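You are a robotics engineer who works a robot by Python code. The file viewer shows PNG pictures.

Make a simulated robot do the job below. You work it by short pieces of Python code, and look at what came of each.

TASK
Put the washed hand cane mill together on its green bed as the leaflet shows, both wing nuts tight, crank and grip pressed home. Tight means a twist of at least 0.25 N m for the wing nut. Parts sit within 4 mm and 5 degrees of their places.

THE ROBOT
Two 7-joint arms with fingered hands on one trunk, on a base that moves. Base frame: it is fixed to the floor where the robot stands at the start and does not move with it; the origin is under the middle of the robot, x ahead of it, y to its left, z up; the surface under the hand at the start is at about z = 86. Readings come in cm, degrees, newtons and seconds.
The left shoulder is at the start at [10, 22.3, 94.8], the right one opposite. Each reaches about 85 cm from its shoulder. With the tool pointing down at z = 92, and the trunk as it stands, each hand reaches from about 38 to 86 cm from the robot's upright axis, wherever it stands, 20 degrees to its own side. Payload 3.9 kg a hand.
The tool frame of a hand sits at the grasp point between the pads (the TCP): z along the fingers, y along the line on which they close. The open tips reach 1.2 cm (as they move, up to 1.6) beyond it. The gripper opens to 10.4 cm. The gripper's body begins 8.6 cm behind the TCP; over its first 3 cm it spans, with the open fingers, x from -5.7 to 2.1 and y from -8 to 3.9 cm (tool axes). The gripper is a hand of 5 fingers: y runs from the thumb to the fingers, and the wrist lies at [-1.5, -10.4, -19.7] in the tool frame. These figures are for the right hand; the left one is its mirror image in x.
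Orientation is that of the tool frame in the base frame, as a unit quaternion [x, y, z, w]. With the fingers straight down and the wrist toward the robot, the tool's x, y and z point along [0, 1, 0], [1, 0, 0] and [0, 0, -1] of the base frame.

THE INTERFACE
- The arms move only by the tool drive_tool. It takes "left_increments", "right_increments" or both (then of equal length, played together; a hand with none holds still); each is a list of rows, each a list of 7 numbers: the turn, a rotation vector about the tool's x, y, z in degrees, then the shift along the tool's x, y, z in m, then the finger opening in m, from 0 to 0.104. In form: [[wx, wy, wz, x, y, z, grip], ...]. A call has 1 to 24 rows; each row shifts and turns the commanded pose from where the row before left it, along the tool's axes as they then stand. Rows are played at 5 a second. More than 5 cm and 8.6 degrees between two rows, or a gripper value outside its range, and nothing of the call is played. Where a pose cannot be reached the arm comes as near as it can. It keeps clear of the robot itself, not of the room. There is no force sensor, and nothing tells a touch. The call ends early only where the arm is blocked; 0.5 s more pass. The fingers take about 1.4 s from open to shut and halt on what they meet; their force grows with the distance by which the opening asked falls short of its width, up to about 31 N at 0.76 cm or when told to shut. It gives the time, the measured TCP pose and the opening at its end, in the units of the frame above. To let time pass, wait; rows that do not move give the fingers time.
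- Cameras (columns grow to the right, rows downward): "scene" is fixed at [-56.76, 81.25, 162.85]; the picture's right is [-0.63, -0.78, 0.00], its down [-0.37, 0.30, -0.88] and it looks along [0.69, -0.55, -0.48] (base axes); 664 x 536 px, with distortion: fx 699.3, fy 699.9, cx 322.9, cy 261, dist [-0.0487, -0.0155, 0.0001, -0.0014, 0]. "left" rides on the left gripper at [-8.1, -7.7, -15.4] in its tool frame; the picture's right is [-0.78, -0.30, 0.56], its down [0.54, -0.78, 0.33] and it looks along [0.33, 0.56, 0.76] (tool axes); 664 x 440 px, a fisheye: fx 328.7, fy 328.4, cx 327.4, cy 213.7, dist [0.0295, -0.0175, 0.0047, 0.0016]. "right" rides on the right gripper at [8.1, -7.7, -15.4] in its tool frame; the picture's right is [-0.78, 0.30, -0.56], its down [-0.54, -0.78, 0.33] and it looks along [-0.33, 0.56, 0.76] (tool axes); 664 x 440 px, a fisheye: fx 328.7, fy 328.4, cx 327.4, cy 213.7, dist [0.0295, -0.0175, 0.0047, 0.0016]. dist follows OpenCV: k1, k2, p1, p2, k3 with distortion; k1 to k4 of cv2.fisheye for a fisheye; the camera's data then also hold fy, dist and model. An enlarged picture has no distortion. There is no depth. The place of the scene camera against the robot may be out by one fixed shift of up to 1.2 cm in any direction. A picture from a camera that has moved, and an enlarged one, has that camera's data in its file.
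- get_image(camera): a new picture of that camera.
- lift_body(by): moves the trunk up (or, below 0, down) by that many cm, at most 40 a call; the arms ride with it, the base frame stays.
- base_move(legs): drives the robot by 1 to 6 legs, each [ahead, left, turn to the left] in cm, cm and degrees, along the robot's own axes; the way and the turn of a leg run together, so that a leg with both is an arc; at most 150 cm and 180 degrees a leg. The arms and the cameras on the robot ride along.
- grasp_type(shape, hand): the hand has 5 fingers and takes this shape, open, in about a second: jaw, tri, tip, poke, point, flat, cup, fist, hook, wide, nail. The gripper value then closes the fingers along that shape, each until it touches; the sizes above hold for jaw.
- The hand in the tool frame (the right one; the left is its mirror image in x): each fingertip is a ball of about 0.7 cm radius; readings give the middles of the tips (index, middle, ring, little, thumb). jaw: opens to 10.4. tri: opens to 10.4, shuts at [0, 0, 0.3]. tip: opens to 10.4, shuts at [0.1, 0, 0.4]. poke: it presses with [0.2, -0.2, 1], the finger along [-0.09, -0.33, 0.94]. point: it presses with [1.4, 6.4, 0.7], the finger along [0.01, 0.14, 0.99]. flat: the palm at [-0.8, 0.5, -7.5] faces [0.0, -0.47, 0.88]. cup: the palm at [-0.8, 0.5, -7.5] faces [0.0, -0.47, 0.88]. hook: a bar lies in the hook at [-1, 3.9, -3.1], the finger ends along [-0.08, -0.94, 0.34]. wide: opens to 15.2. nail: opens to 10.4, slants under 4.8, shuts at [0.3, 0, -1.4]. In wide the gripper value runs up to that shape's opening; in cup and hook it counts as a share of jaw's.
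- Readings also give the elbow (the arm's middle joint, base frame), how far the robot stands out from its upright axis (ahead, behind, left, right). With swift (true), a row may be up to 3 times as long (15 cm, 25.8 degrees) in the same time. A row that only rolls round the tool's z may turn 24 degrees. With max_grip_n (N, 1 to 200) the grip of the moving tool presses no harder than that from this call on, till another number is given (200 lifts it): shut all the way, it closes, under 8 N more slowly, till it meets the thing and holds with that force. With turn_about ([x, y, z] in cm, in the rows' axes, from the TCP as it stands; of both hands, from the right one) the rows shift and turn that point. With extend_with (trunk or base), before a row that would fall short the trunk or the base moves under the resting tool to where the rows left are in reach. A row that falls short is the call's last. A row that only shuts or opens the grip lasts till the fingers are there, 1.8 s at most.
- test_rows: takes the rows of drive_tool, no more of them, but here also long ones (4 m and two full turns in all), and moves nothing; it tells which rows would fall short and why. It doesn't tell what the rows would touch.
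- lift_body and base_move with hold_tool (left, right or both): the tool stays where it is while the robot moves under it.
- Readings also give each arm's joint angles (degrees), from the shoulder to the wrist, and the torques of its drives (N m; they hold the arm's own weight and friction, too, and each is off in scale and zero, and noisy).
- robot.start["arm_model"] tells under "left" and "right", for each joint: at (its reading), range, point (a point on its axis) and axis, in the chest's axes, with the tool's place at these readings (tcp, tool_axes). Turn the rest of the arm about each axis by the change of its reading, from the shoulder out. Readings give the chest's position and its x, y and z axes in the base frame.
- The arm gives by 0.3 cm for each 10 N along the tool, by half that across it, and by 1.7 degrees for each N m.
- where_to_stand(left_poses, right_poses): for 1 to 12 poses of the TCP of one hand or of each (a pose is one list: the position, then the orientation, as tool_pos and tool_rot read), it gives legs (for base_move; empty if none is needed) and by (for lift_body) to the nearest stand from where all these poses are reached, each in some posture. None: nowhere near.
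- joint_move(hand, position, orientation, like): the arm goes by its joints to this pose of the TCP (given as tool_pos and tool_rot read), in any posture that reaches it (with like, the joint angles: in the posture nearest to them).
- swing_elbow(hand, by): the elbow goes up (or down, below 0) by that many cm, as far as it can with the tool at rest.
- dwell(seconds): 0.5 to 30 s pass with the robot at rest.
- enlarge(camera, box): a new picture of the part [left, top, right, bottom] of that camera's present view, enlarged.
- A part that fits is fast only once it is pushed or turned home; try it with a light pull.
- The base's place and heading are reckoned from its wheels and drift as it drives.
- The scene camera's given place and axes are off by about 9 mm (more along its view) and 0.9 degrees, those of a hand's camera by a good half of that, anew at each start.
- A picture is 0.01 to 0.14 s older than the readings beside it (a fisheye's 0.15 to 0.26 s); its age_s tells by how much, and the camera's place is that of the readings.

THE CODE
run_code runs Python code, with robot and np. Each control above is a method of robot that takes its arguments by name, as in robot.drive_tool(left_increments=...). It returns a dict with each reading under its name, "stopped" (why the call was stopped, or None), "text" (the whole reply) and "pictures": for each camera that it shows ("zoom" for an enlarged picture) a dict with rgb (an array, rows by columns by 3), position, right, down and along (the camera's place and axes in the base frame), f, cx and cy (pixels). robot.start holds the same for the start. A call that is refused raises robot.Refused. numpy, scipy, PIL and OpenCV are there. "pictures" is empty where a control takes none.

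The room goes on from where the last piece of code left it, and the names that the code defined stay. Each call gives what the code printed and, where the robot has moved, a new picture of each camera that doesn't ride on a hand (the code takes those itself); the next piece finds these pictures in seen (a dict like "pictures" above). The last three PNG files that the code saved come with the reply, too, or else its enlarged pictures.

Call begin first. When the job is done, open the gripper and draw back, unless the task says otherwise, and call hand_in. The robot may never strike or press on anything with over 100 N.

Request:
begin()

```text
The code runs in /workdir/runs/start0.
time_s: 0.0
left_tool_pos: [45.28, 19.58, 125.68]
left_tool_rot: [0.707, 0.707, -0.001, 0.0]
left_grip_width: 10.38
left_shape: jaw
left_fingertips: [[-0.62, 5.81, 0.32], [1.1, 5.98, 0.45], [2.81, 5.99, 0.02], [4.34, 5.73, -1.91], [0.05, -5.95, 0.24]]
left_joint angles: [169.8, 27.8, -83.9, 60.6, 101.2, -115.3, 36.6]
left_joint torques: [10.04, -1.79, 3.2, -2.45, -0.36, 0.69, -0.02]
left_elbow: [24.29, 35.57, 121.06]
right_tool_pos: [54.55, -28.5, 121.31]
right_tool_rot: [0.707, 0.707, 0.0, -0.001]
right_grip_width: 10.33
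right_shape: jaw
right_fingertips: [[0.58, 5.79, 0.4], [-1.05, 5.95, 0.39], [-2.8, 5.89, 0.0], [-4.28, 5.79, -1.88], [-0.01, -5.92, 0.25]]
right_joint angles: [152.2, 31.7, -66.4, 54.1, -101.8, 115.2, -159.1]
right_joint torques: [13.88, -4.46, 3.47, 0.41, -0.27, -0.54, 0.01]
right_elbow: [30.27, -38.17, 115.42]
trunk travel left (down, up): [-8.9, 30.2]
robot x, y, heading: [-0.17, -0.28, -0.1]
stands out: [62.2, 44.9, 42.8, 45.3]
chest position: [6.43, -0.09, 95.96]
chest axes: [[0.9478, 0.0001, -0.3189], [0.0, 1.0, 0.0003], [0.3189, -0.0003, 0.9478]]
at 0 s; pictures: scene
```

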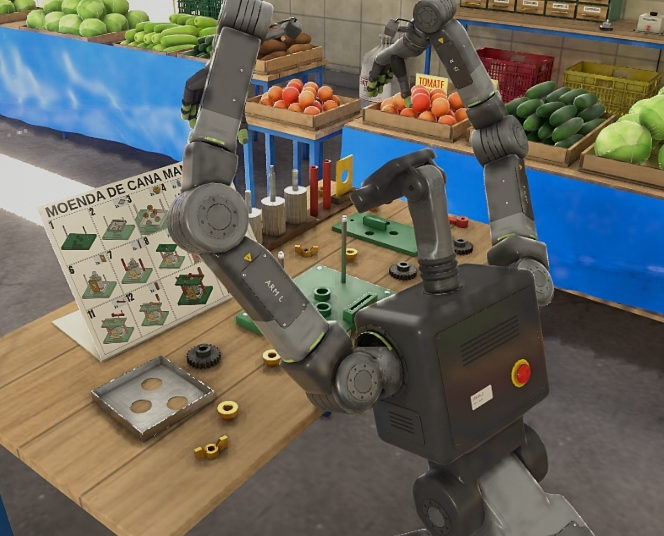

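```python
from PIL import Image
import cv2, json
def save(p,name,scale=1):
    im=Image.fromarray(p['rgb'].astype(np.uint8))
    if scale!=1: im=im.resize((int(im.width*scale),int(im.height*scale)),Image.LANCZOS)
    im.save(name)
print(robot.start.keys())
print(robot.start['arm_model'])
L=robot.get_image(camera='left'); R=robot.get_image(camera='right')
print(L['text'])
print({k:v for k,v in L['pictures']['left'].items() if k!='rgb'})
save(L['pictures']['left'],'l.png',1.5); save(R['pictures']['right'],'r.png',1.5)
z=robot.enlarge(camera='scene',box=[30,160,240,370]); save(z['pictures']['zoom'],'z.png')
print({k:v for k,v in z['pictures']['zoom'].items() if k!='rgb'}, z['pictures']['zoom']['rgb'].shape)
```

```text
dict_keys(['stopped', 'text', 'time_s', 'left_tool_pos', 'left_tool_rot', 'left_grip_width', 'left_shape', 'left_fingertips', 'left_joint angles', 'left_joint torques', 'left_elbow', 'right_tool_pos', 'right_tool_rot', 'right_grip_width', 'right_shape', 'right_fingertips', 'right_joint angles', 'right_joint torques', 'right_elbow', 'trunk travel left (down, up)', 'robot x, y, heading', 'stands out', 'chest position', 'chest axes', 'pictures', 'arm_model'])
{'left': {'at': [169.77, 27.77, -83.88, 60.56, 101.24, -115.29, 36.55], 'range': [[-66.0, 170.0], [-23.0, 147.0], [-147.0, 147.0], [2.0, 144.0], [-164.0, 164.0], [-115.0, 115.0], [-172.0, 172.0]], 'point': [[3.75, 15.38, 0.0], [3.75, 22.33, 0.0], [5.27, 26.91, 8.56], [8.77, 35.84, 29.49], [9.6, 32.32, 38.68], [10.74, 21.28, 55.99], [15.29, 21.27, 52.89]], 'axis': [[-0.0001, -1.0, 0.0003], [-0.9846, 0.0001, 0.1751], [-0.1549, -0.4661, -0.871], [0.9876, -0.0945, -0.1251], [-0.0553, 0.5369, -0.8418], [-0.3364, -0.8038, -0.4906], [-0.8264, 0.0021, 0.5631]], 'slides': [False, False, False, False, False, False,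 False], 'tcp': [26.96, 19.73, 40.67], 'tool_axes': [[0.0013, 1.0, -0.0019], [0.9471, -0.0006, 0.321], [0.321, -0.0022, -0.9471]]}, 'right': {'at': [152.19, 31.75, -66.43, 54.1, -101.82, 115.17, -159.11], 'range': [[-66.0, 170.0], [-23.0, 147.0], [-147.0, 147.0], [2.0, 144.0], [-164.0, 164.0], [-115.0, 115.0], [-172.0, 172.0]], 'point': [[3.74, -15.33, 0.01], [3.74, -22.28, 0.01], [7.62, -27.45, 7.42], [16.42, -37.95, 25.92], [18.43, -36.59, 35.49], [21.02, -29.95, 54.78], [25.56, -29.95, 51.68]], 'axis': [[-0.0001, -1.0, 0.0003], [0.8857, -0.0002, -0.4643], [0.3948, -0.526, 0.7533], [-0.9095, -0.3399, 0.2393], [0.126, 0.3231, 0.938], [-0.2015, 0.9341, -0.2947], [0.8255, 0.0001, -0.5643]], 'slides': [False, False, False, False, False, False, False], 'tcp': [37.22, -28.45, 39.43], 'tool_axes': [[-0.0003, 1.0, -0.0003], [0.9475, 0.0004, 0.3197], [0.3197, -0.0002, -0.9475]]}}
taken
{'position': array([ 37.5 ,  11.46, 141.17]), 'right': array([-0.2977, -0.7766, -0.5553]), 'down': array([-0.7764,  0.5354, -0.3324]), 'along': array([ 0.5555,  0.3322, -0.7624]), 'f': 328.7, 'cx': 327.4, 'cy': 213.7, 'fy': 328.4, 'dist': array([ 0.0295, -0.0175,  0.0047,  0.0016]), 'model': 'fisheye', 'age_s': 0.225}
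{'position': array([-56.76,  81.25, 162.85]), 'right': array([-0.6263, -0.7796,  0.    ]), 'down': array([-0.3707,  0.2978, -0.8797]), 'along': array([ 0.6858, -0.5509, -0.4755]), 'f': 1771.0, 'cx': 810.9, 'cy': 257.9, 'age_s': 0.035} (536, 664, 3)
at 0 s; pictures: l.png, r.png, z.png
```

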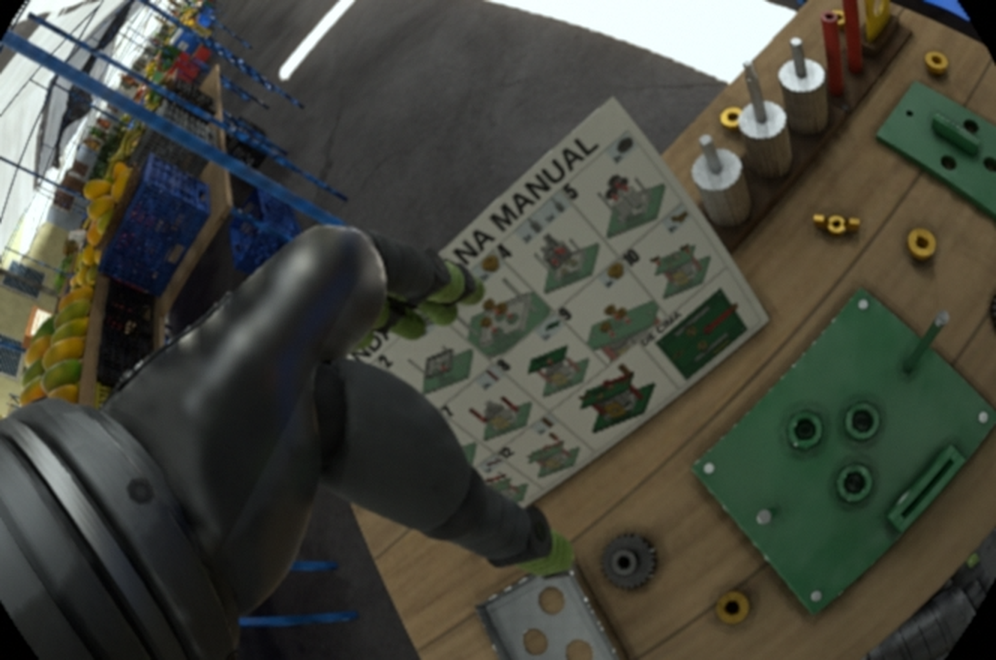

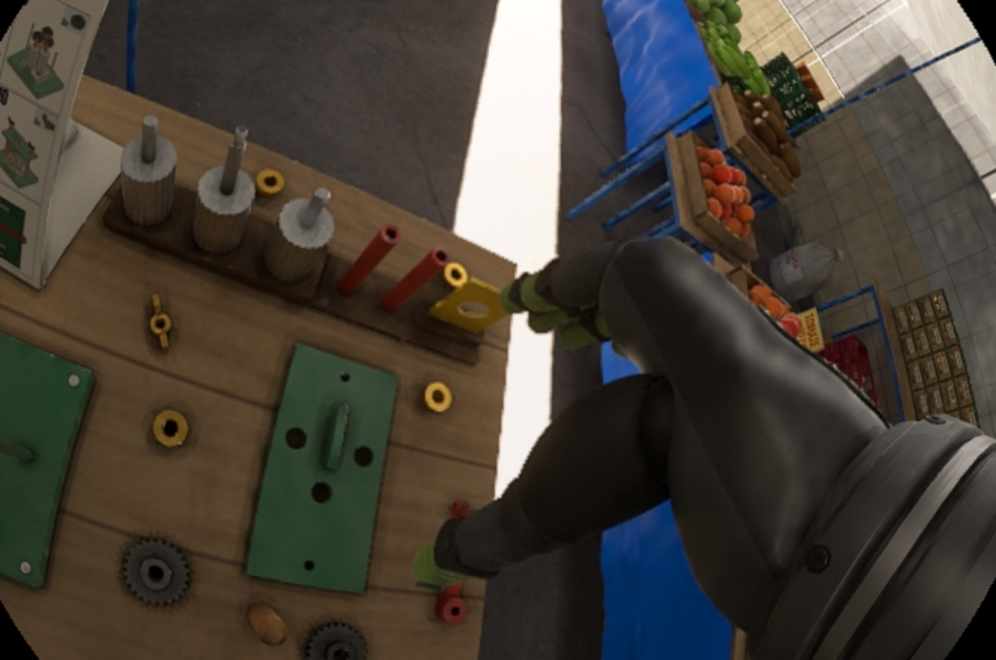

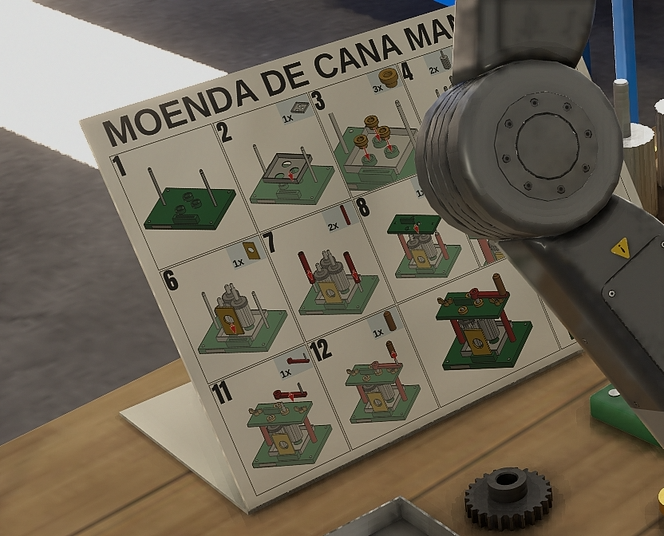

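```python
def zoom(cam,box,name):
    z=robot.enlarge(camera=cam,box=box)['pictures']['zoom']; save(z,name); return z
zoom('scene',[45,195,155,285],'z1.png')
zoom('scene',[60,240,170,330],'z2.png')
zoom('scene',[85,275,195,365],'z3.png')
```

```text
at 0 s; pictures: z1.png, z2.png, z3.png
```

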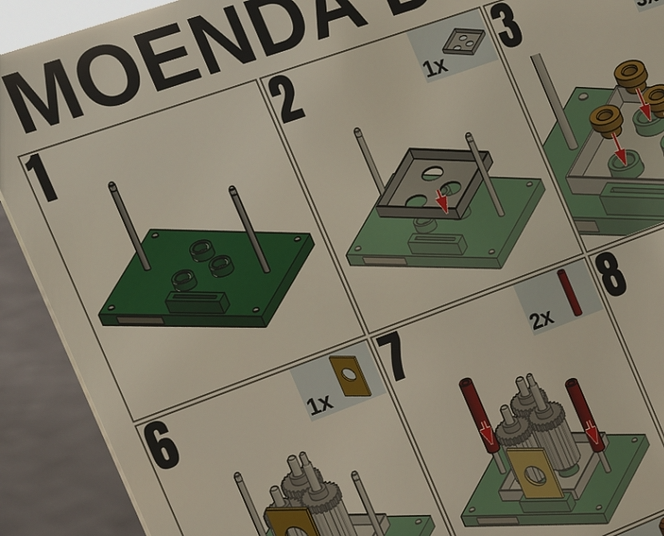

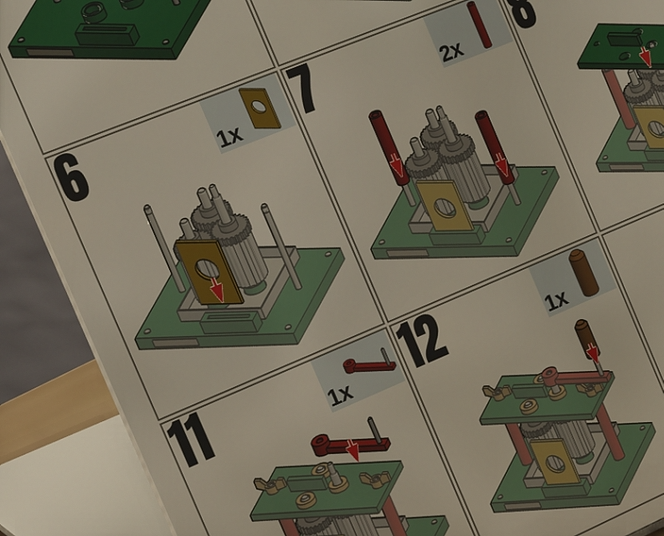

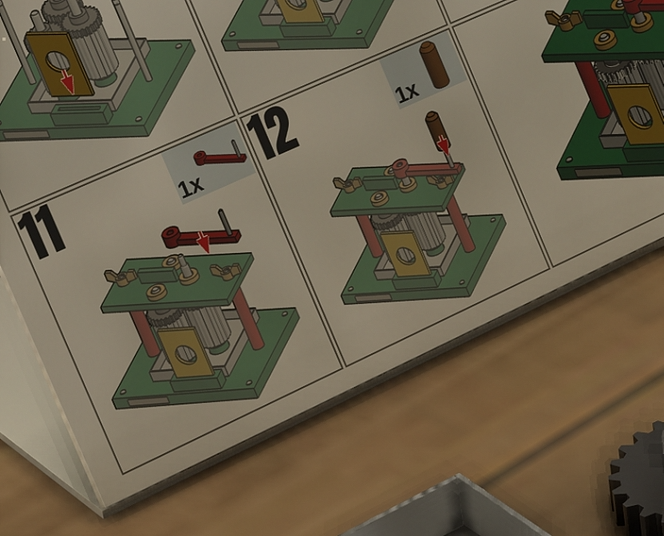

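```python
zoom('left',[345,80,475,210],'z1.png')
zoom('left',[385,160,515,270],'z2.png')
zoom('left',[295,150,425,270],'z3.png')
```

```text
at 0 s; pictures: z1.png, z2.png, z3.png
```

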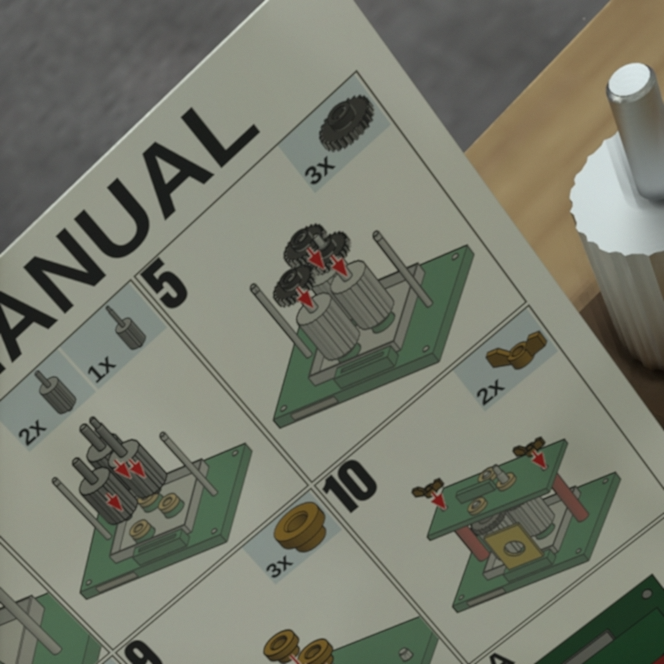

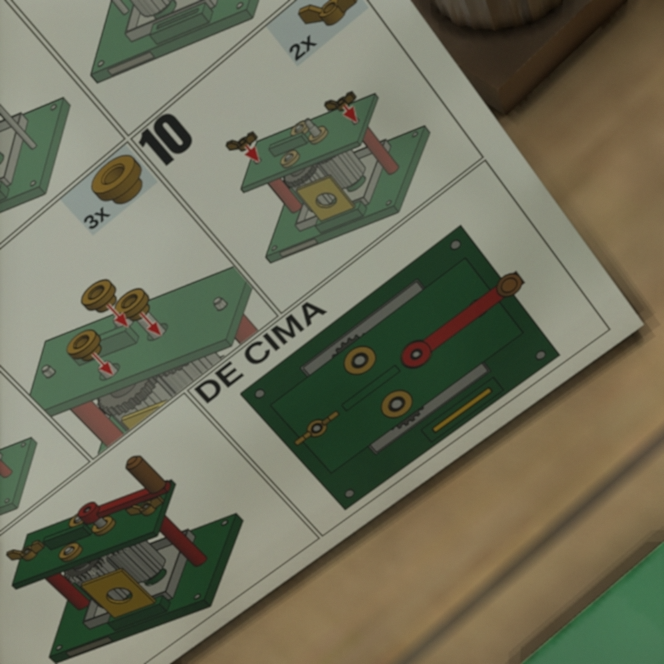

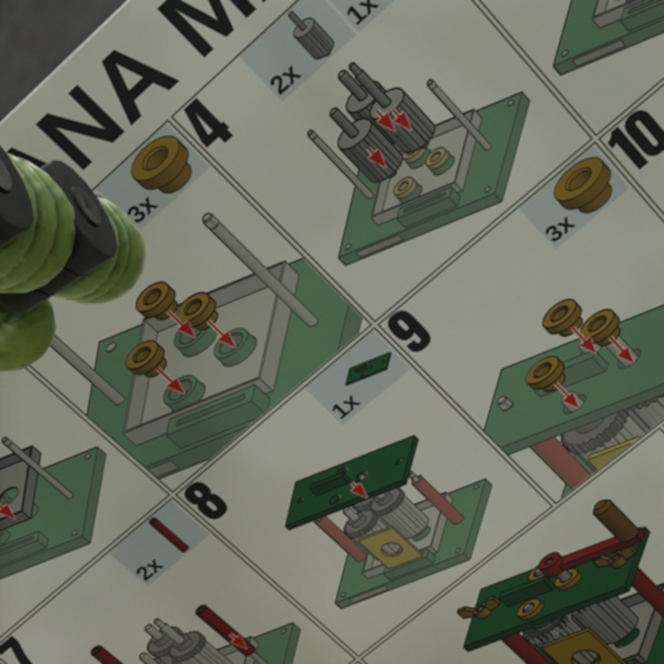

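```python
import time
lib='''
import numpy as np, cv2, time
from PIL import Image, ImageDraw
from scipy.spatial.transform import Rotation as Rot
def camR(p):
    M=np.array([p['right'],p['down'],p['along']],float)
    u,s,vt=np.linalg.svd(M); return u@vt
def proj(p,X):
    X=np.asarray(X,float); sh=X.shape[:-1]
    c=(X.reshape(-1,3)-np.asarray(p['position']))@camR(p).T
    fx=p['f']; fy=p.get('fy',fx); d=p.get('dist',None)
    if p.get('model',None)=='fisheye':
        r=np.hypot(c[:,0],c[:,1]); th=np.arctan2(r,c[:,2])
        td=th*(1+d[0]*th**2+d[1]*th**4+d[2]*th**6+d[3]*th**8)
        k=td/np.maximum(r,1e-9); u=c[:,0]*k; v=c[:,1]*k
    else:
        zz=np.where(c[:,2]>1e-6,c[:,2],1e-6)
        u=c[:,0]/zz; v=c[:,1]/zz
        if d is not None:
            r2=u*u+v*v; k=1+d[0]*r2+d[1]*r2**2+d[4]*r2**3
            u,v=u*k+2*d[2]*u*v+d[3]*(r2+2*u*u), v*k+d[2]*(r2+2*v*v)+2*d[3]*u*v
    return np.stack([fx*u+p['cx'],fy*v+p['cy']],-1).reshape(sh+(2,))
def ray(p,uv):
    uv=np.asarray(uv,float); sh=uv.shape[:-1]; uv=uv.reshape(-1,2)
    fx=p['f']; fy=p.get('fy',fx); d=p.get('dist',None)
    a=(uv[:,0]-p['cx'])/fx; b=(uv[:,1]-p['cy'])/fy
    if p.get('model',None)=='fisheye':
        td=np.hypot(a,b); th=td.copy()
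        for i in range(20): th=td/(1+d[0]*th**2+d[1]*th**4+d[2]*th**6+d[3]*th**8)
        s=np.sin(th)/np.maximum(td,1e-9); c=np.stack([a*s,b*s,np.cos(th)],-1)
    else:
        u,v=a.copy(),b.copy()
        if d is not None:
            for i in range(20):
                r2=u*u+v*v; k=1+d[0]*r2+d[1]*r2**2+d[4]*r2**3
                u,v=(a-2*d[2]*u*v-d[3]*(r2+2*u*u))/k,(b-d[2]*(r2+2*v*v)-2*d[3]*u*v)/k
        c=np.stack([u,v,np.ones_like(u)],-1); c/=np.linalg.norm(c,axis=1,keepdims=True)
    return (c@camR(p)).reshape(sh+(3,))
def onz(p,uv,z):
    r=ray(p,uv); o=np.asarray(p['position'],float)
    return o+r*((z-o[2])/r[...,2])[...,None]
def tri(obs):
    A=np.zeros((3,3)); b=np.zeros(3); rs=[]
    for p,uv in obs:
        r=ray(p,uv); M=np.eye(3)-np.outer(r,r); A+=M; b+=M@p['position']; rs.append((M,p['position']))
    X=np.linalg.solve(A,b); return X,[round(float(np.linalg.norm(M@(X-o))),3) for M,o in rs]
def ortho(p,x0,x1,y0,y1,z,s=10,grid=5):
    # picture: up = +x, left = +y
    xs=x1-(np.arange(int((x1-x0)*s))+.5)/s; ys=y1-(np.arange(int((y1-y0)*s))+.5)/s
    X,Y=np.meshgrid(xs,ys,indexing='ij'); uv=proj(p,np.stack([X,Y,np.full_like(X,z)],-1)).astype(np.float32)
    im=cv2.remap(p['rgb'].astype(np.uint8),uv[...,0],uv[...,1],cv2.INTER_CUBIC)
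    if grid:
        ov=im.copy()
        for x in np.arange(np.ceil(x0/grid)*grid,x1,grid):
            r=int((x1-x)*s); cv2.line(ov,(0,r),(im.shape[1],r),(0,255,255),1)
        for y in np.arange(np.ceil(y0/grid)*grid,y1,grid):
            c=int((y1-y)*s); cv2.line(ov,(c,0),(c,im.shape[0]),(0,255,255),1)
        im=cv2.addWeighted(im,.7,ov,.3,0)
        for x in np.arange(np.ceil(x0/grid)*grid,x1,grid):
            cv2.putText(im,'%g'%x,(2,int((x1-x)*s)-2),0,.4,(255,255,0),1)
        for y in np.arange(np.ceil(y0/grid)*grid,y1,grid):
            cv2.putText(im,'%g'%y,(int((y1-y)*s)+2,12),0,.4,(255,255,0),1)
    return im
def sv(im,name): Image.fromarray(np.asarray(im).astype(np.uint8)).save(name)
'''
open('lib.py','w').write(lib); exec(lib)
np.set_printoptions(precision=2,suppress=True,linewidth=160)
pl0=L['pictures']['left']; pr0=R['pictures']['right']; ps0=robot.start['pictures']['scene']
print({k:v for k,v in ps0.items() if k!='rgb'})
sv(ortho(pl0,20,90,-50,60,86,s=10),'o1.png'); sv(ortho(pr0,20,90,-50,60,86,s=10),'o2.png'); sv(ortho(ps0,20,90,-50,60,86,s=10),'o3.png')
```

```text
{'position': array([-56.76,  81.25, 162.85]), 'right': array([-0.63, -0.78,  0.  ]), 'down': array([-0.37,  0.3 , -0.88]), 'along': array([ 0.69, -0.55, -0.48]), 'f': 699.3, 'cx': 322.9, 'cy': 261.0, 'fy': 699.9, 'dist': array([-0.05, -0.02,  0.  , -0.  ,  0.  ]), 'model': 'radial', 'age_s': 0.035}
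at 0 s; pictures: o1.png, o2.png, o3.png
```

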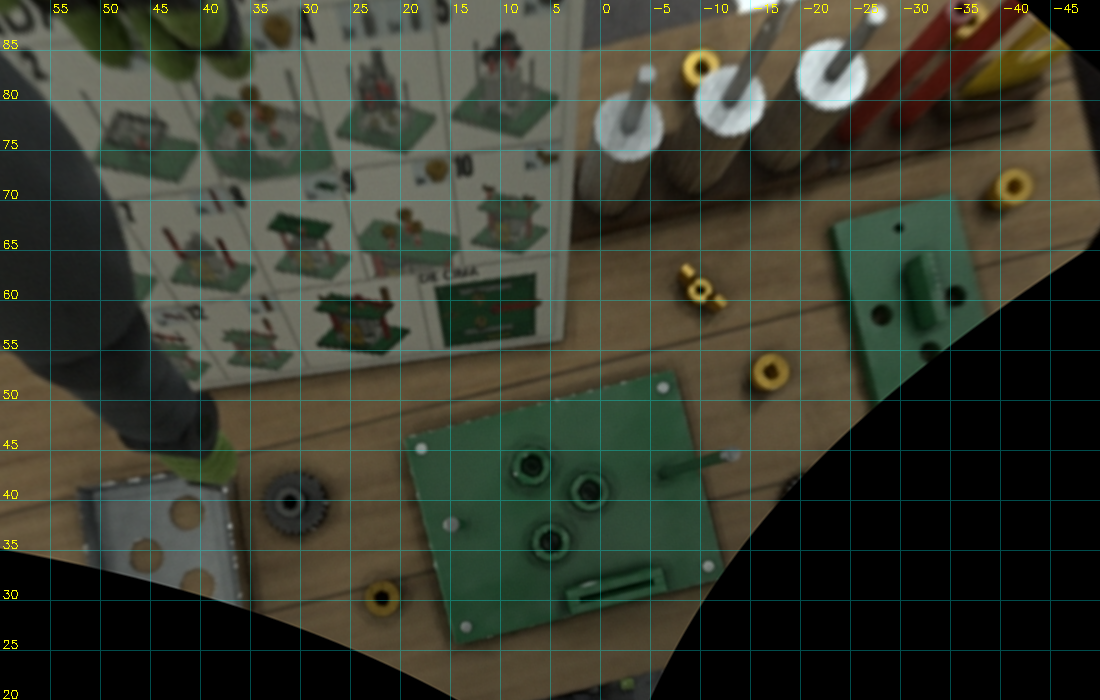

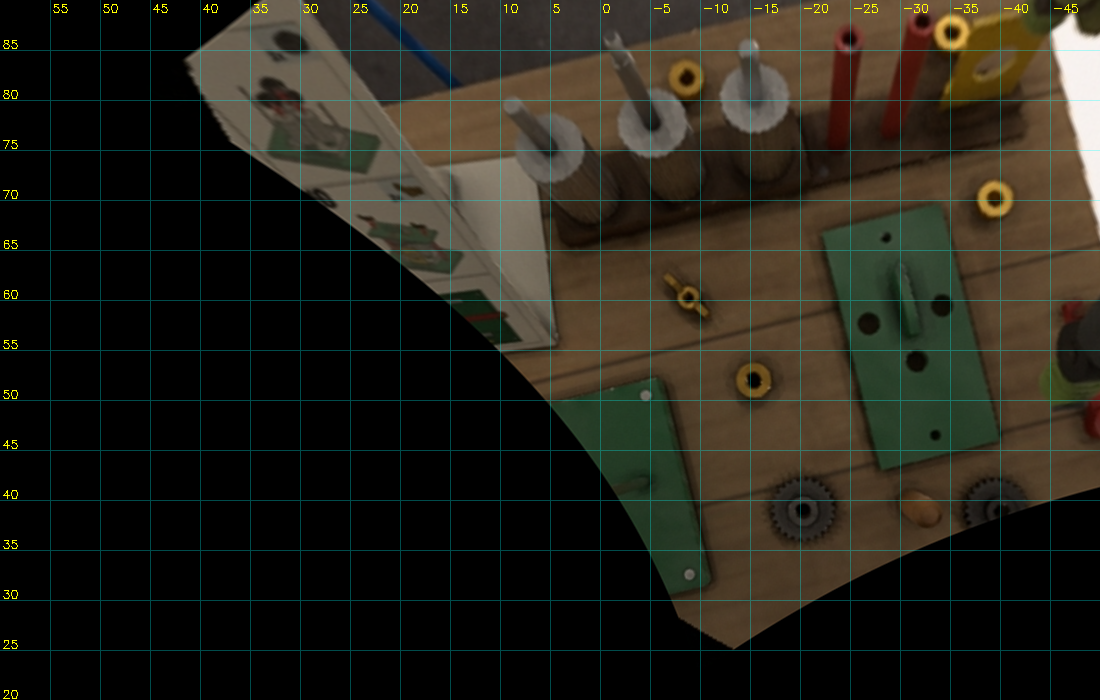

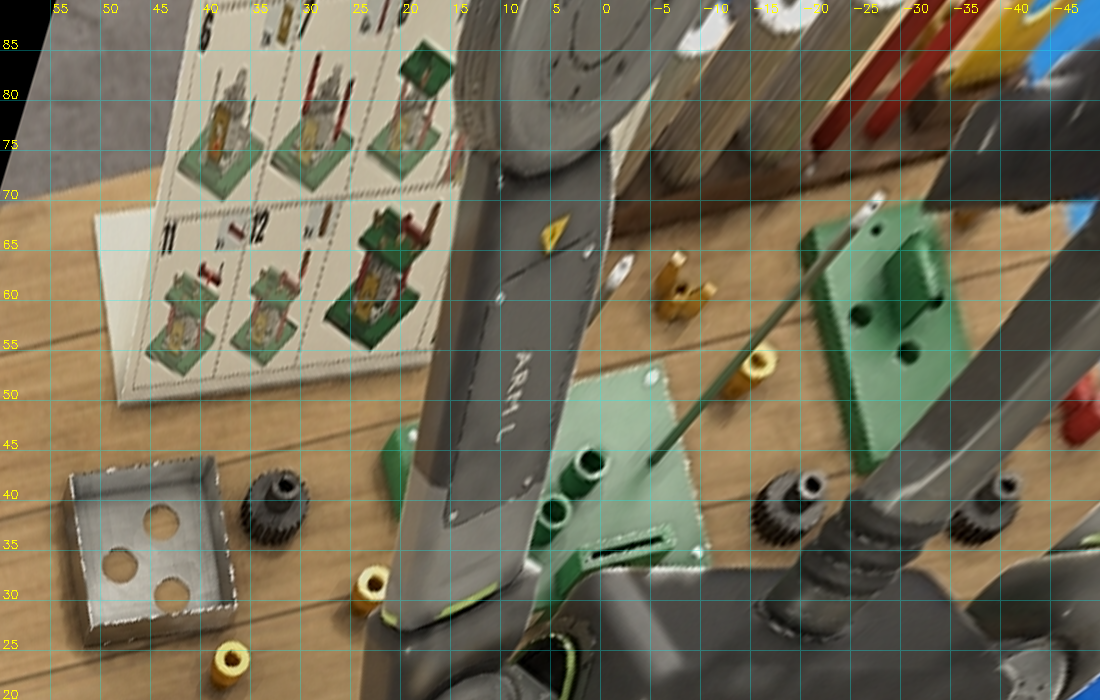

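```python
lib2='''
ST={}
def upd(r):
    for k,v in r.items():
        if k not in('pictures','text'): ST[k]=v
    if r.get('stopped'): print('STOPPED:',r['stopped'])
    return r
def P(h): return np.array(ST[h+'_tool_pos'],float)
def Q(h): return Rot.from_quat(ST[h+'_tool_rot'])
DOWN=Rot.from_matrix(np.array([[0,1,0],[1,0,0],[0,0,-1.]]).T)
def ori(yaw=0,pitch=0,roll=0):
    # yaw about base z (left +); pitch>0: fingers lean away from wrist side (forward); roll about tool y
    return Rot.from_euler('z',yaw,degrees=True)*DOWN*Rot.from_euler('x',-pitch,degrees=True)*Rot.from_euler('y',roll,degrees=True)
def ypr(R):
    e=(DOWN.inv()*R).as_euler('ZXY',degrees=True); return np.array([-e[0],-e[1],e[2]])
GR={'left':0.104,'right':0.104}
def mkrows(p0,R0,p1,R1,g,sc=3.0,sd=6.0,n=None):
    p0=np.asarray(p0,float); p1=np.asarray(p1,float)
    w=(R0.inv()*R1).as_rotvec(degrees=True)
    if n is None: n=max(1,int(np.ceil(np.linalg.norm(p1-p0)/sc)),int(np.ceil(np.linalg.norm(w)/sd)))
    rows=[]; R=R0
    for i in range(n):
        s=R.inv().apply((p1-p0)/n)/100
        rows.append([float(a) for a in (*(w/n),*s,g)]); R=R*Rot.from_rotvec(w/n,degrees=True)
    return rows
def play(h,rows,**kw):
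    r=None
    for i in range(0,len(rows),24):
        r=upd(robot.drive_tool(**{h+'_increments':rows[i:i+24]},**kw))
        if r.get('stopped'): break
    return r
def stat(h):
    print(h,'t=%.1f'%ST['time_s'],'p',P(h),'ypr',ypr(Q(h)),'g',ST[h+'_grip_width'],'q',np.round(ST[h+'_joint angles']).astype(int),'elb',np.round(ST[h+'_elbow']))
def go(h,p=None,R=None,g=None,sc=3.0,sd=6.0,quiet=False,**kw):
    if p is None: p=P(h)
    if R is None: R=Q(h)
    if g is not None: GR[h]=g
    r=play(h,mkrows(P(h),Q(h),p,R,GR[h],sc,sd),**kw)
    if not quiet:
        stat(h); e=P(h)-np.asarray(p); a=np.degrees((R.inv()*Q(h)).magnitude())
        if np.linalg.norm(e)>.25 or a>1: print('   err',e,round(a,2))
    return r
def test(h,p,R):
    w=(Q(h).inv()*R).as_rotvec(degrees=True); s=Q(h).inv().apply(np.asarray(p)-P(h))/100
    return robot.test_rows(**{h+'_increments':[[float(a) for a in (*w,*s,GR[h])]]})['text']
'''
open('lib2.py','w').write(lib2); exec(lib2)
upd(robot.start)
r=upd(robot.lift_body(by=20)); print(r['text'])
```

```text
time_s: 3.0
left_tool_pos: [45.42, 19.65, 145.56]
left_tool_rot: [0.707, 0.707, 0.0, 0.0]
left_grip_width: 10.38
left_shape: jaw
left_fingertips: [[-0.62, 5.81, 0.32], [1.1, 5.98, 0.45], [2.81, 5.99, 0.02], [4.34, 5.73, -1.91], [0.05, -5.95, 0.24]]
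left_joint angles: [139.7, 23.0, -69.6, 53.2, 82.8, -115.1, 30.4]
left_joint torques: [13.85, -1.52, 3.33, -0.97, -0.42, 0.72, -0.06]
left_elbow: [22.48, 33.33, 140.32]
right_tool_pos: [54.63, -28.49, 141.23]
right_tool_rot: [0.706, 0.708, 0.001, 0.0]
right_grip_width: 10.33
right_shape: jaw
right_fingertips: [[0.58, 5.79, 0.4], [-1.05, 5.95, 0.39], [-2.8, 5.89, 0.0], [-4.28, 5.79, -1.88], [-0.01, -5.92, 0.25]]
right_joint angles: [134.6, 24.6, -76.9, 37.1, -99.4, 103.0, -168.1]
right_joint torques: [16.57, -4.14, 3.08, 0.6, -0.11, -0.52, -0.02]
right_elbow: [24.51, -34.01, 138.18]
trunk travel left (down, up): [-28.9, 10.2]
robot x, y, heading: [-0.17, -0.28, -0.1]
stands out: [62.3, 37.3, 40.9, 40.8]
chest position: [-1.56, -0.11, 117.37]
chest axes: [[0.9991, 0.0, -0.0417], [0.0, 1.0, 0.0003], [0.0417, -0.0003, 0.9991]]
at 3 s; pictures: scene
```

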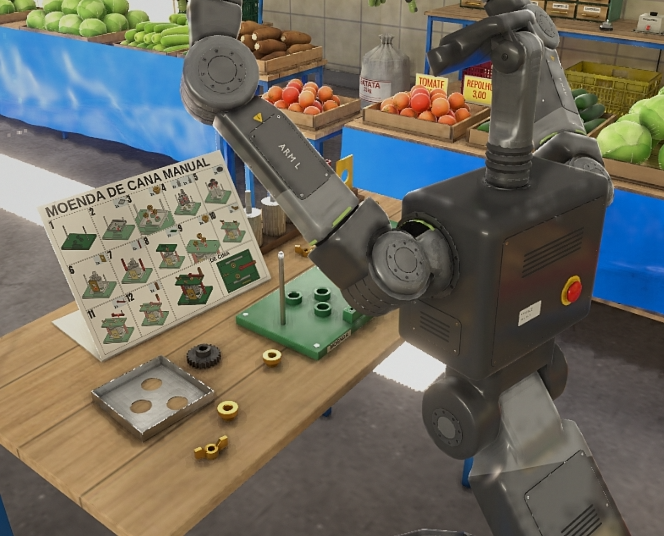

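```python
for h,p,R_ in [('right',[39,5,95],ori(13)),('right',[39,5,112],ori(13)),('right',[39,5,112],ori(45)),('right',[72,-8,104],ori(13)),('right',[80,-35,90],ori(0)),('right',[38,-38,88],ori(0)),
              ('left',[39,5,95],ori(13)),('left',[39,5,112],ori(-20)),('left',[33,44,88],ori(13)),('left',[15,42,88],ori(60)),('left',[72,-8,104],ori(-20))]:
    print(h,p,ypr(R_),test(h,p,R_))
zoom('scene',[160,165,270,265],'z1.png')
zoom('scene',[165,235,275,315],'z2.png')
zoom('scene',[80,330,290,470],'z3.png')
```

```text
right [39, 5, 95] [13. -0.  0.] every row is in reach
right fingertips at the last pose, as now bent (base frame): [[44.3, 6.9, 94.8], [44.8, 5.2, 94.7], [45.2, 3.6, 95.1], [45.3, 2.1, 97.0], [33.1, 3.7, 94.9]]
right [39, 5, 112] [13. -0.  0.] every row is in reach
right fingertips at the last pose, as now bent (base frame): [[44.4, 6.9, 111.8], [44.8, 5.2, 111.7], [45.2, 3.6, 112.1], [45.4, 2.1, 114.0], [33.1, 3.7, 111.9]]
right [39, 5, 112] [45. -0.  0.] every row is in reach
right fingertips at the last pose, as now bent (base frame): [[42.5, 9.5, 111.8], [43.8, 8.4, 111.7], [45.0, 7.2, 112.1], [45.9, 6.0, 114.0], [34.7, 0.8, 111.9]]
right [72, -8, 104] [13. -0.  0.] every row is in reach
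right fingertips at the last pose, as now bent (base frame): [[77.3, -6.2, 103.8], [77.8, -7.8, 103.7], [78.2, -9.5, 104.1], [78.3, -11.0, 106.0], [66.0, -9.4, 103.9]]
right [80, -35, 90] [ 0. -0.  0.] right hand would fall short: row 1 (row 1: joint 7 at its end (1 is at the shoulder); short by 16.7 cm and 0.0 degrees; the last pose is in reach with the trunk moved by -20.0 cm; with extend_with the robot looks for a place from which the rows are in reach)
right fingertips at the last pose, as now bent (base frame): [[85.5, -34.5, 89.8], [85.6, -36.2, 89.7], [85.6, -37.9, 90.1], [85.4, -39.4, 92.0], [73.8, -35.1, 89.9]]
right [38, -38, 88] [ 0. -0.  0.] every row is in reach
right fingertips at the last pose, as now bent (base frame): [[43.5, -37.4, 87.9], [43.6, -39.1, 87.8], [43.6, -40.8, 88.2], [43.4, -42.3, 90.1], [31.8, -38.0, 88.0]]
left [39, 5, 95] [13. -0.  0.] every row is in reach
left fingertips at the last pose, as now bent (base frame): [[44.5, 5.7, 95.0], [44.2, 7.3, 94.9], [44.0, 9.0, 95.3], [43.3, 10.4, 97.2], [33.0, 3.6, 95.1]]
left [39, 5, 112] [-20.  -0.   0.] every row is in reach
left fingertips at the last pose, as now bent (base frame): [[44.0, 2.4, 112.0], [44.6, 4.0, 111.9], [45.3, 5.6, 112.3], [45.6, 7.1, 114.2], [33.2, 7.0, 112.1]]
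left [33, 44, 88] [13. -0.  0.] every row is in reach
left fingertips at the last pose, as now bent (base frame): [[38.6, 44.7, 87.9], [38.3, 46.3, 87.8], [38.0, 48.0, 88.2], [37.4, 49.4, 90.1], [27.0, 42.6, 88.0]]
left [15, 42, 88] [60. -0.  0.] left hand would fall short: row 1 (row 1: joint 4 at its end (1 is at the shoulder); short by 30.2 cm and 27.0 degrees; the last pose is in reach with the trunk moved by 10.0 cm; with extend_with the robot looks for a place from which the rows are in reach)
left fingertips at the last pose, as now bent (base frame): [[18.2, 46.7, 87.9], [16.8, 47.6, 87.8], [15.3, 48.6, 88.2], [13.9, 49.0, 90.1], [11.8, 36.8, 88.0]]
left [72, -8, 104] [-20.  -0.   0.] left hand would fall short: row 1 (row 1: the arm is stretched; short by 4.6 cm and 2.0 degrees; no clear posture reaches the last pose from here; it does with the base 10.0 cm ahead and 0.0 to the left; it does with the tool turned by [-10.0, -28.0, 0.0] degrees about the base axes; with extend_with the robot looks for a place from which the rows are in reach)
left fingertips at the last pose, as now bent (base frame): [[77.0, -10.6, 104.1], [77.6, -9.0, 104.0], [78.3, -7.5, 104.4], [78.6, -6.0, 106.3], [66.2, -6.0, 104.2]]
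at 3 s; pictures: scene, z1.png, z2.png, z3.png
```

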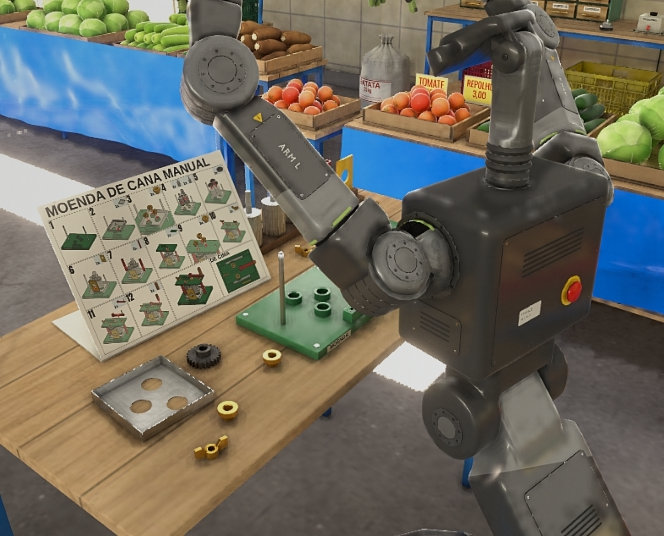

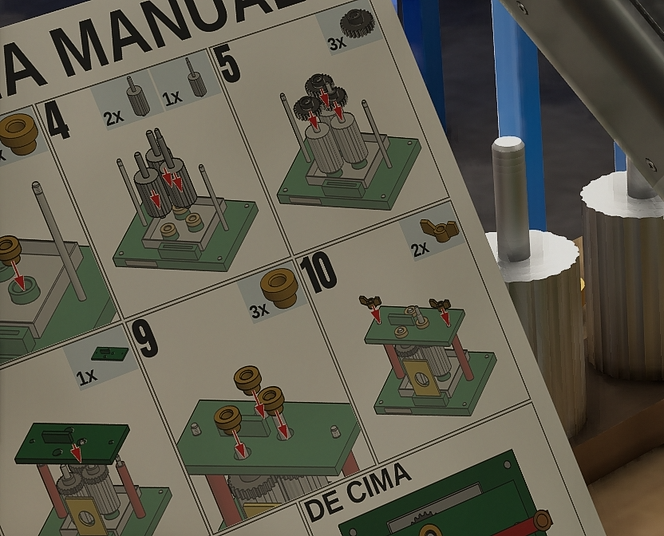

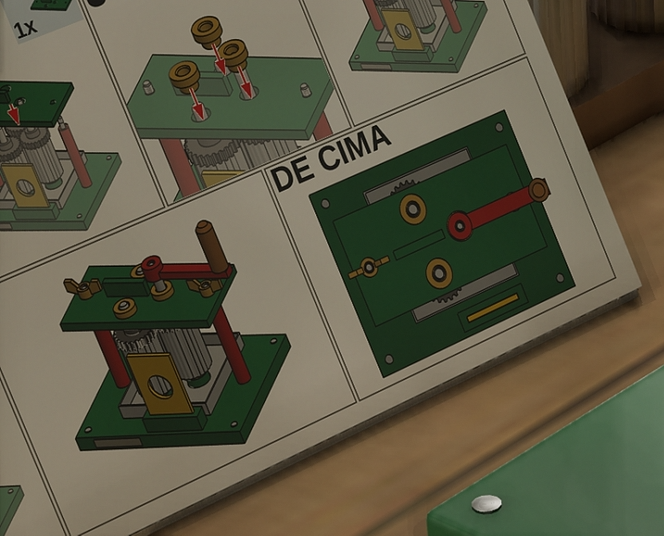

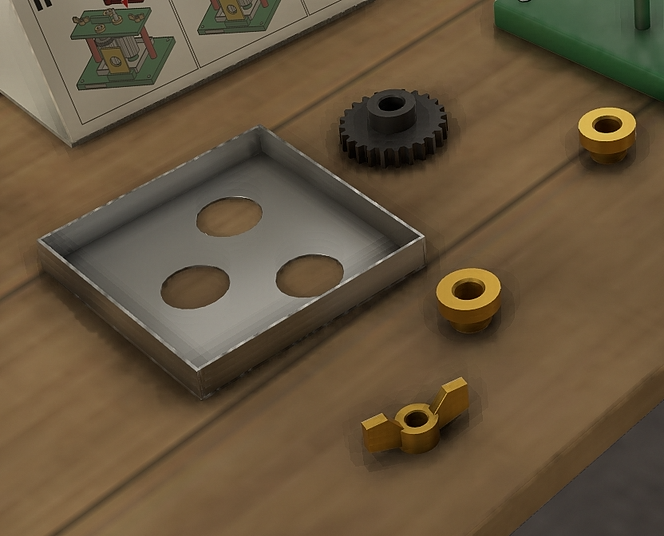

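```python
lib3='''
from scipy.optimize import least_squares
AM=robot.start['arm_model']
def _rod(a,t):
    K=np.array([[0,-a[2],a[1]],[a[2],0,-a[0]],[-a[1],a[0],0]]); return np.eye(3)+np.sin(t)*K+(1-np.cos(t))*K@K
_AX={h:np.array(AM[h]['axis'])/np.linalg.norm(AM[h]['axis'],axis=1,keepdims=True) for h in AM}
def chest():
    return np.array(ST['chest position'],float), np.array(ST['chest axes'],float).T
def fk(h,q,ch=None,full=False):
    m=AM[h]; cp,cR=ch if ch is not None else chest()
    R=cR.copy(); t=cp.copy(); pts=[]; axs=[]
    for i in range(7):
        a=_AX[h][i]; p=np.array(m['point'][i]); pts.append(R@p+t); axs.append(R@a)
        Ri=_rod(a,np.radians(q[i]-m['at'][i])); t=t+R@(p-Ri@p); R=R@Ri
    pos=R@np.array(m['tcp'])+t; Rm=R@np.array(m['tool_axes']).T
    if full: return pos,Rm,np.array(pts),np.array(axs)
    return pos,Rm
def ik(h,p,R,q0,ch=None,it=120,margin=1.0):
    rg=np.array(AM[h]['range'],float); lo=rg[:,0]+margin; hi=rg[:,1]-margin; q=np.clip(np.array(q0,float),lo,hi); Rt=R.as_matrix(); p=np.asarray(p,float)
    mid=(lo+hi)/2; half=(hi-lo)/2
    for k in range(it):
        pos,Rm,pts,axs=fk(h,q,ch,True)
        e=np.r_[p-pos,20*Rot.from_matrix(Rt@Rm.T).as_rotvec()]
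        J=np.vstack([np.cross(axs,pos-pts).T,20*axs.T])
        Jp=J.T@np.linalg.inv(J@J.T+1.0*np.eye(6)); dq=Jp@e
        if k<it-25:
            u=(q-mid)/half; dq+=(np.eye(7)-Jp@J)@(-0.15*u**5)
        dq=np.degrees(dq); dq*=min(1,15/max(1e-9,abs(dq).max())); q=np.clip(q+dq,lo,hi)
    pos,Rm,pts,axs=fk(h,q,ch,True)
    e=np.r_[p-pos,20*Rot.from_matrix(Rt@Rm.T).as_rotvec()]
    return q,float(np.linalg.norm(e)),float(np.min(np.minimum(q-rg[:,0],rg[:,1]-q))),pts[3]
def qa(h): return np.array(ST[h+'_joint angles'],float)
'''
open('lib3.py','w').write(lib3); exec(lib3)
for h in ('left','right'):
    pos,Rm=fk(h,qa(h)); print(pos,P(h),ypr(Rot.from_matrix(Rm)))
t=time.time()
for h,q0s in (('right',[[80,40,-60,70,-90,80,-160],[80,40,-60,70,90,-80,20]]),('left',[[80,40,-60,70,90,-80,20],[80,40,-60,70,-90,80,-160]])):
  for q0 in q0s:
    print(h,q0)
    for yaw in range(-120,150,30):
        q,e,m,el=ik(h,[40,5,105],ori(yaw),q0); print('  ',yaw,np.round(q),round(e,2),round(m),np.round(el))
print(time.time()-t)
```

```text
[ 45.14  19.62 145.78] [ 45.42  19.65 145.56] [ 0.06  0.25 -0.07]
[ 54.42 -28.56 141.31] [ 54.63 -28.49 141.23] [ 0.07  0.1  -0.03]
right [80, 40, -60, 70, -90, 80, -160]
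   -120 [ 119.  -16. -115.   61.  -47.  114.    6.] 0.01 1 [ 30. -12. 130.]
   -90 [ 124.  -15. -115.   73.  -59.  108.  -16.] 0.0 7 [ 29. -12. 133.]
   -60 [ 127.  -10. -111.   88.  -73.   99.  -34.] 0.0 13 [ 29. -15. 135.]
   -30 [ 127.   -2. -107.  102.  -88.   90.  -52.] 0.0 21 [ 30. -20. 135.]
   0 [ 121.    9. -102.  112. -103.   81.  -75.] 0.0 32 [ 31. -26. 133.]
   30 [ 112.   20.  -96.  116. -108.   69. -107.] 0.0 28 [ 32. -32. 128.]
   60 [ 105.   26.  -90.  111.  -95.   58. -149.] 0.0 23 [ 32. -35. 124.]
   90 [  81.   19.  -61.  100.  -89.   80. -171.] 7.6 1 [ 33. -31. 112.]
   120 [  73.    3.  -45.   82.  -89.  104. -171.] 19.26 1 [ 34. -23. 108.]
right [80, 40, -60, 70, 90, -80, 20]
   -120 [ 131.  -22. -138.   61.  155. -104.  171.] 1.64 1 [ 26.  -9. 135.]
   -90 [ 126.  -16. -117.   73.  124. -106.  163.] 0.0 7 [ 29. -12. 134.]
   -60 [ 127.  -10. -112.   88.  107.  -99.  146.] 0.0 13 [ 29. -15. 135.]
   -30 [ 125.   -1. -106.  102.   90.  -92.  128.] 0.0 22 [ 30. -20. 134.]
   0 [117.  10. -99. 112.  75. -85. 104.] 0.0 30 [ 32. -26. 131.]
   30 [105.  20. -89. 116.  69. -76.  70.] 0.0 28 [ 33. -32. 124.]
   60 [ 94.  25. -78. 111.  79. -68.  29.] 0.0 33 [ 33. -34. 119.]
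   90 [ 88.  22. -71. 100.  97. -71. -13.] 0.0 44 [ 33. -33. 116.]
   120 [ 88.  16. -71.  86. 113. -83. -48.] 0.0 32 [ 34. -29. 116.]
left [80, 40, -60, 70, 90, -80, 20]
   -120 [ 88.  32. -70.  94. 118. -87. -54.] 0.0 28 [ 31.  38. 116.]
   -90 [ 85.  38. -67. 107. 104. -75. -22.] 0.0 37 [ 29.  41. 115.]
   -60 [ 90.  42. -73. 119.  85. -69.  18.] 0.0 25 [ 28.  43. 117.]
   -30 [101.  39. -84. 126.  71. -75.  60.] 0.0 18 [ 28.  41. 122.]
   0 [115.  29. -98. 126.  71. -85.  98.] 0.0 18 [ 29.  37. 128.]
   30 [ 125.   17. -108.  118.   85.  -92.  127.] 0.0 23 [ 29.  30. 134.]
   60 [ 130.    6. -115.  106.  103.  -95.  147.] 0.0 20 [ 28.  24. 137.]
   90 [ 132.   -1. -123.   93.  122.  -98.  163.] 0.0 9 [ 28.  20. 137.]
   120 [ 137.  -10. -140.   82.  149.  -95.  171.] 0.01 1 [ 26.  15. 139.]
left [80, 40, -60, 70, -90, 80, -160]
   -120 [  66.   11.  -33.   90.  -88.  114. -171.] 20.08 1 [ 32.  28. 105.]
   -90 [  69.   28.  -44.  106.  -89.   93. -171.] 10.07 1 [ 30.  36. 107.]
   -60 [  98.   44.  -82.  119.  -92.   63. -162.] 0.0 10 [ 27.  43. 120.]
   -30 [ 108.   40.  -92.  126. -107.   70. -118.] 0.0 18 [ 28.  42. 124.]
   0 [ 119.   29. -102.  126. -107.   82.  -81.] 0.0 18 [ 29.  36. 130.]
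   30 [ 127.   16. -110.  118.  -94.   89.  -53.] 0.0 26 [ 29.  30. 135.]
   60 [ 130.    7. -115.  106.  -77.   96.  -33.] 0.0 19 [ 29.  24. 137.]
   90 [ 128.    1. -118.   93.  -62.  102.  -15.] 0.0 13 [ 29.  21. 136.]
   120 [ 123.    1. -119.   82.  -49.  108.    6.] 0.0 7 [ 31.  21. 133.]
2.8865935802459717
at 3 s; pictures: none, as the robot has not moved
```

```python
def jm(h,p,R,q0=None):
    if q0 is None: q0=[80,40,-60,70,90,-80,20]
    q,e,m,el=ik(h,p,R,q0); print('ik',np.round(q),round(e,2),round(m))
    r=upd(robot.joint_move(hand=h,position=[float(a) for a in p],orientation=[float(a) for a in R.as_quat()],like=[float(a) for a in q])); stat(h); return r
try:
    jm('right',[48,-25,128],ori(20))
except robot.Refused as e: print('refused',e)
go('left',[42,35,125],ori(-10))
```

```text
ik [125.  51. -80.  88.  98. -91.  22.] 0.0 24
right t=9.5 p [ 47.91 -24.91 127.96] ypr [20.04  0.03  0.16] g 10.37 q [123  50 -76  88  96 -93  22] elb [ 22. -46. 129.]
left t=12.3 p [ 41.9   35.22 125.13] ypr [-10.07  -0.06  -0.25] g 10.38 q [130  69 -84 100  97 -94  23] elb [ 12.  52. 126.]
   err [-0.1   0.22  0.13] 0.26
at 12 s; pictures: scene
```

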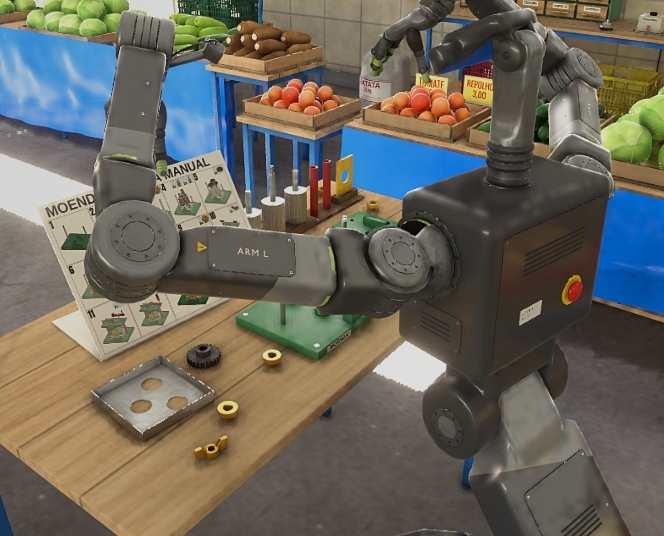

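```python
def img(c):
    return robot.get_image(camera=c)['pictures'][c]
def enl(c,box):
    return robot.enlarge(camera=c,box=[int(b) for b in box])['pictures']['zoom']
t=time.time(); pr=img('right'); print(time.time()-t)
z=enl('right',[20,120,240,340]); print(time.time()-t)
print({k:(np.round(v,4).tolist() if isinstance(v,np.ndarray) else v) for k,v in pr.items() if k!='rgb'})
print({k:(np.round(v,4).tolist() if isinstance(v,np.ndarray) else v) for k,v in z.items() if k!='rgb'},z['rgb'].shape)
print(ST['right_tool_pos'],ST['right_tool_rot'])
print(Q('right').inv().apply(pr['position']-P('right')), Q('right').inv().apply(camR(pr)))
save(pr,'r.png'); save(z,'z1.png')
```

```text
1.7683613300323486
2.940183162689209
{'position': [37.92, -19.86, 143.52], 'right': [0.5415, -0.6287, 0.5582], 'down': [-0.5482, -0.7674, -0.3326], 'along': [0.6375, -0.1259, -0.7602], 'f': 328.7, 'cx': 327.4, 'cy': 213.7, 'fy': 328.4, 'dist': [0.0295, -0.0175, 0.0047, 0.0016], 'model': 'fisheye', 'age_s': 0.205}
{'position': [37.92, -19.86, 143.52], 'right': [0.5415, -0.6287, 0.5582], 'down': [-0.5482, -0.7674, -0.3326], 'along': [0.6375, -0.1259, -0.7602], 'f': 579.0, 'cx': 821.4, 'cy': 283.8, 'age_s': 0.205} (664, 664, 3)
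[47.93, -24.85, 128.13] [0.574, 0.819, -0.001, 0.0]
[  8.09  -7.73 -15.39] [[-0.78  0.29 -0.56]
 [-0.53 -0.78  0.33]
 [-0.33  0.56  0.76]]
at 12 s; pictures: r.png, z1.png
```

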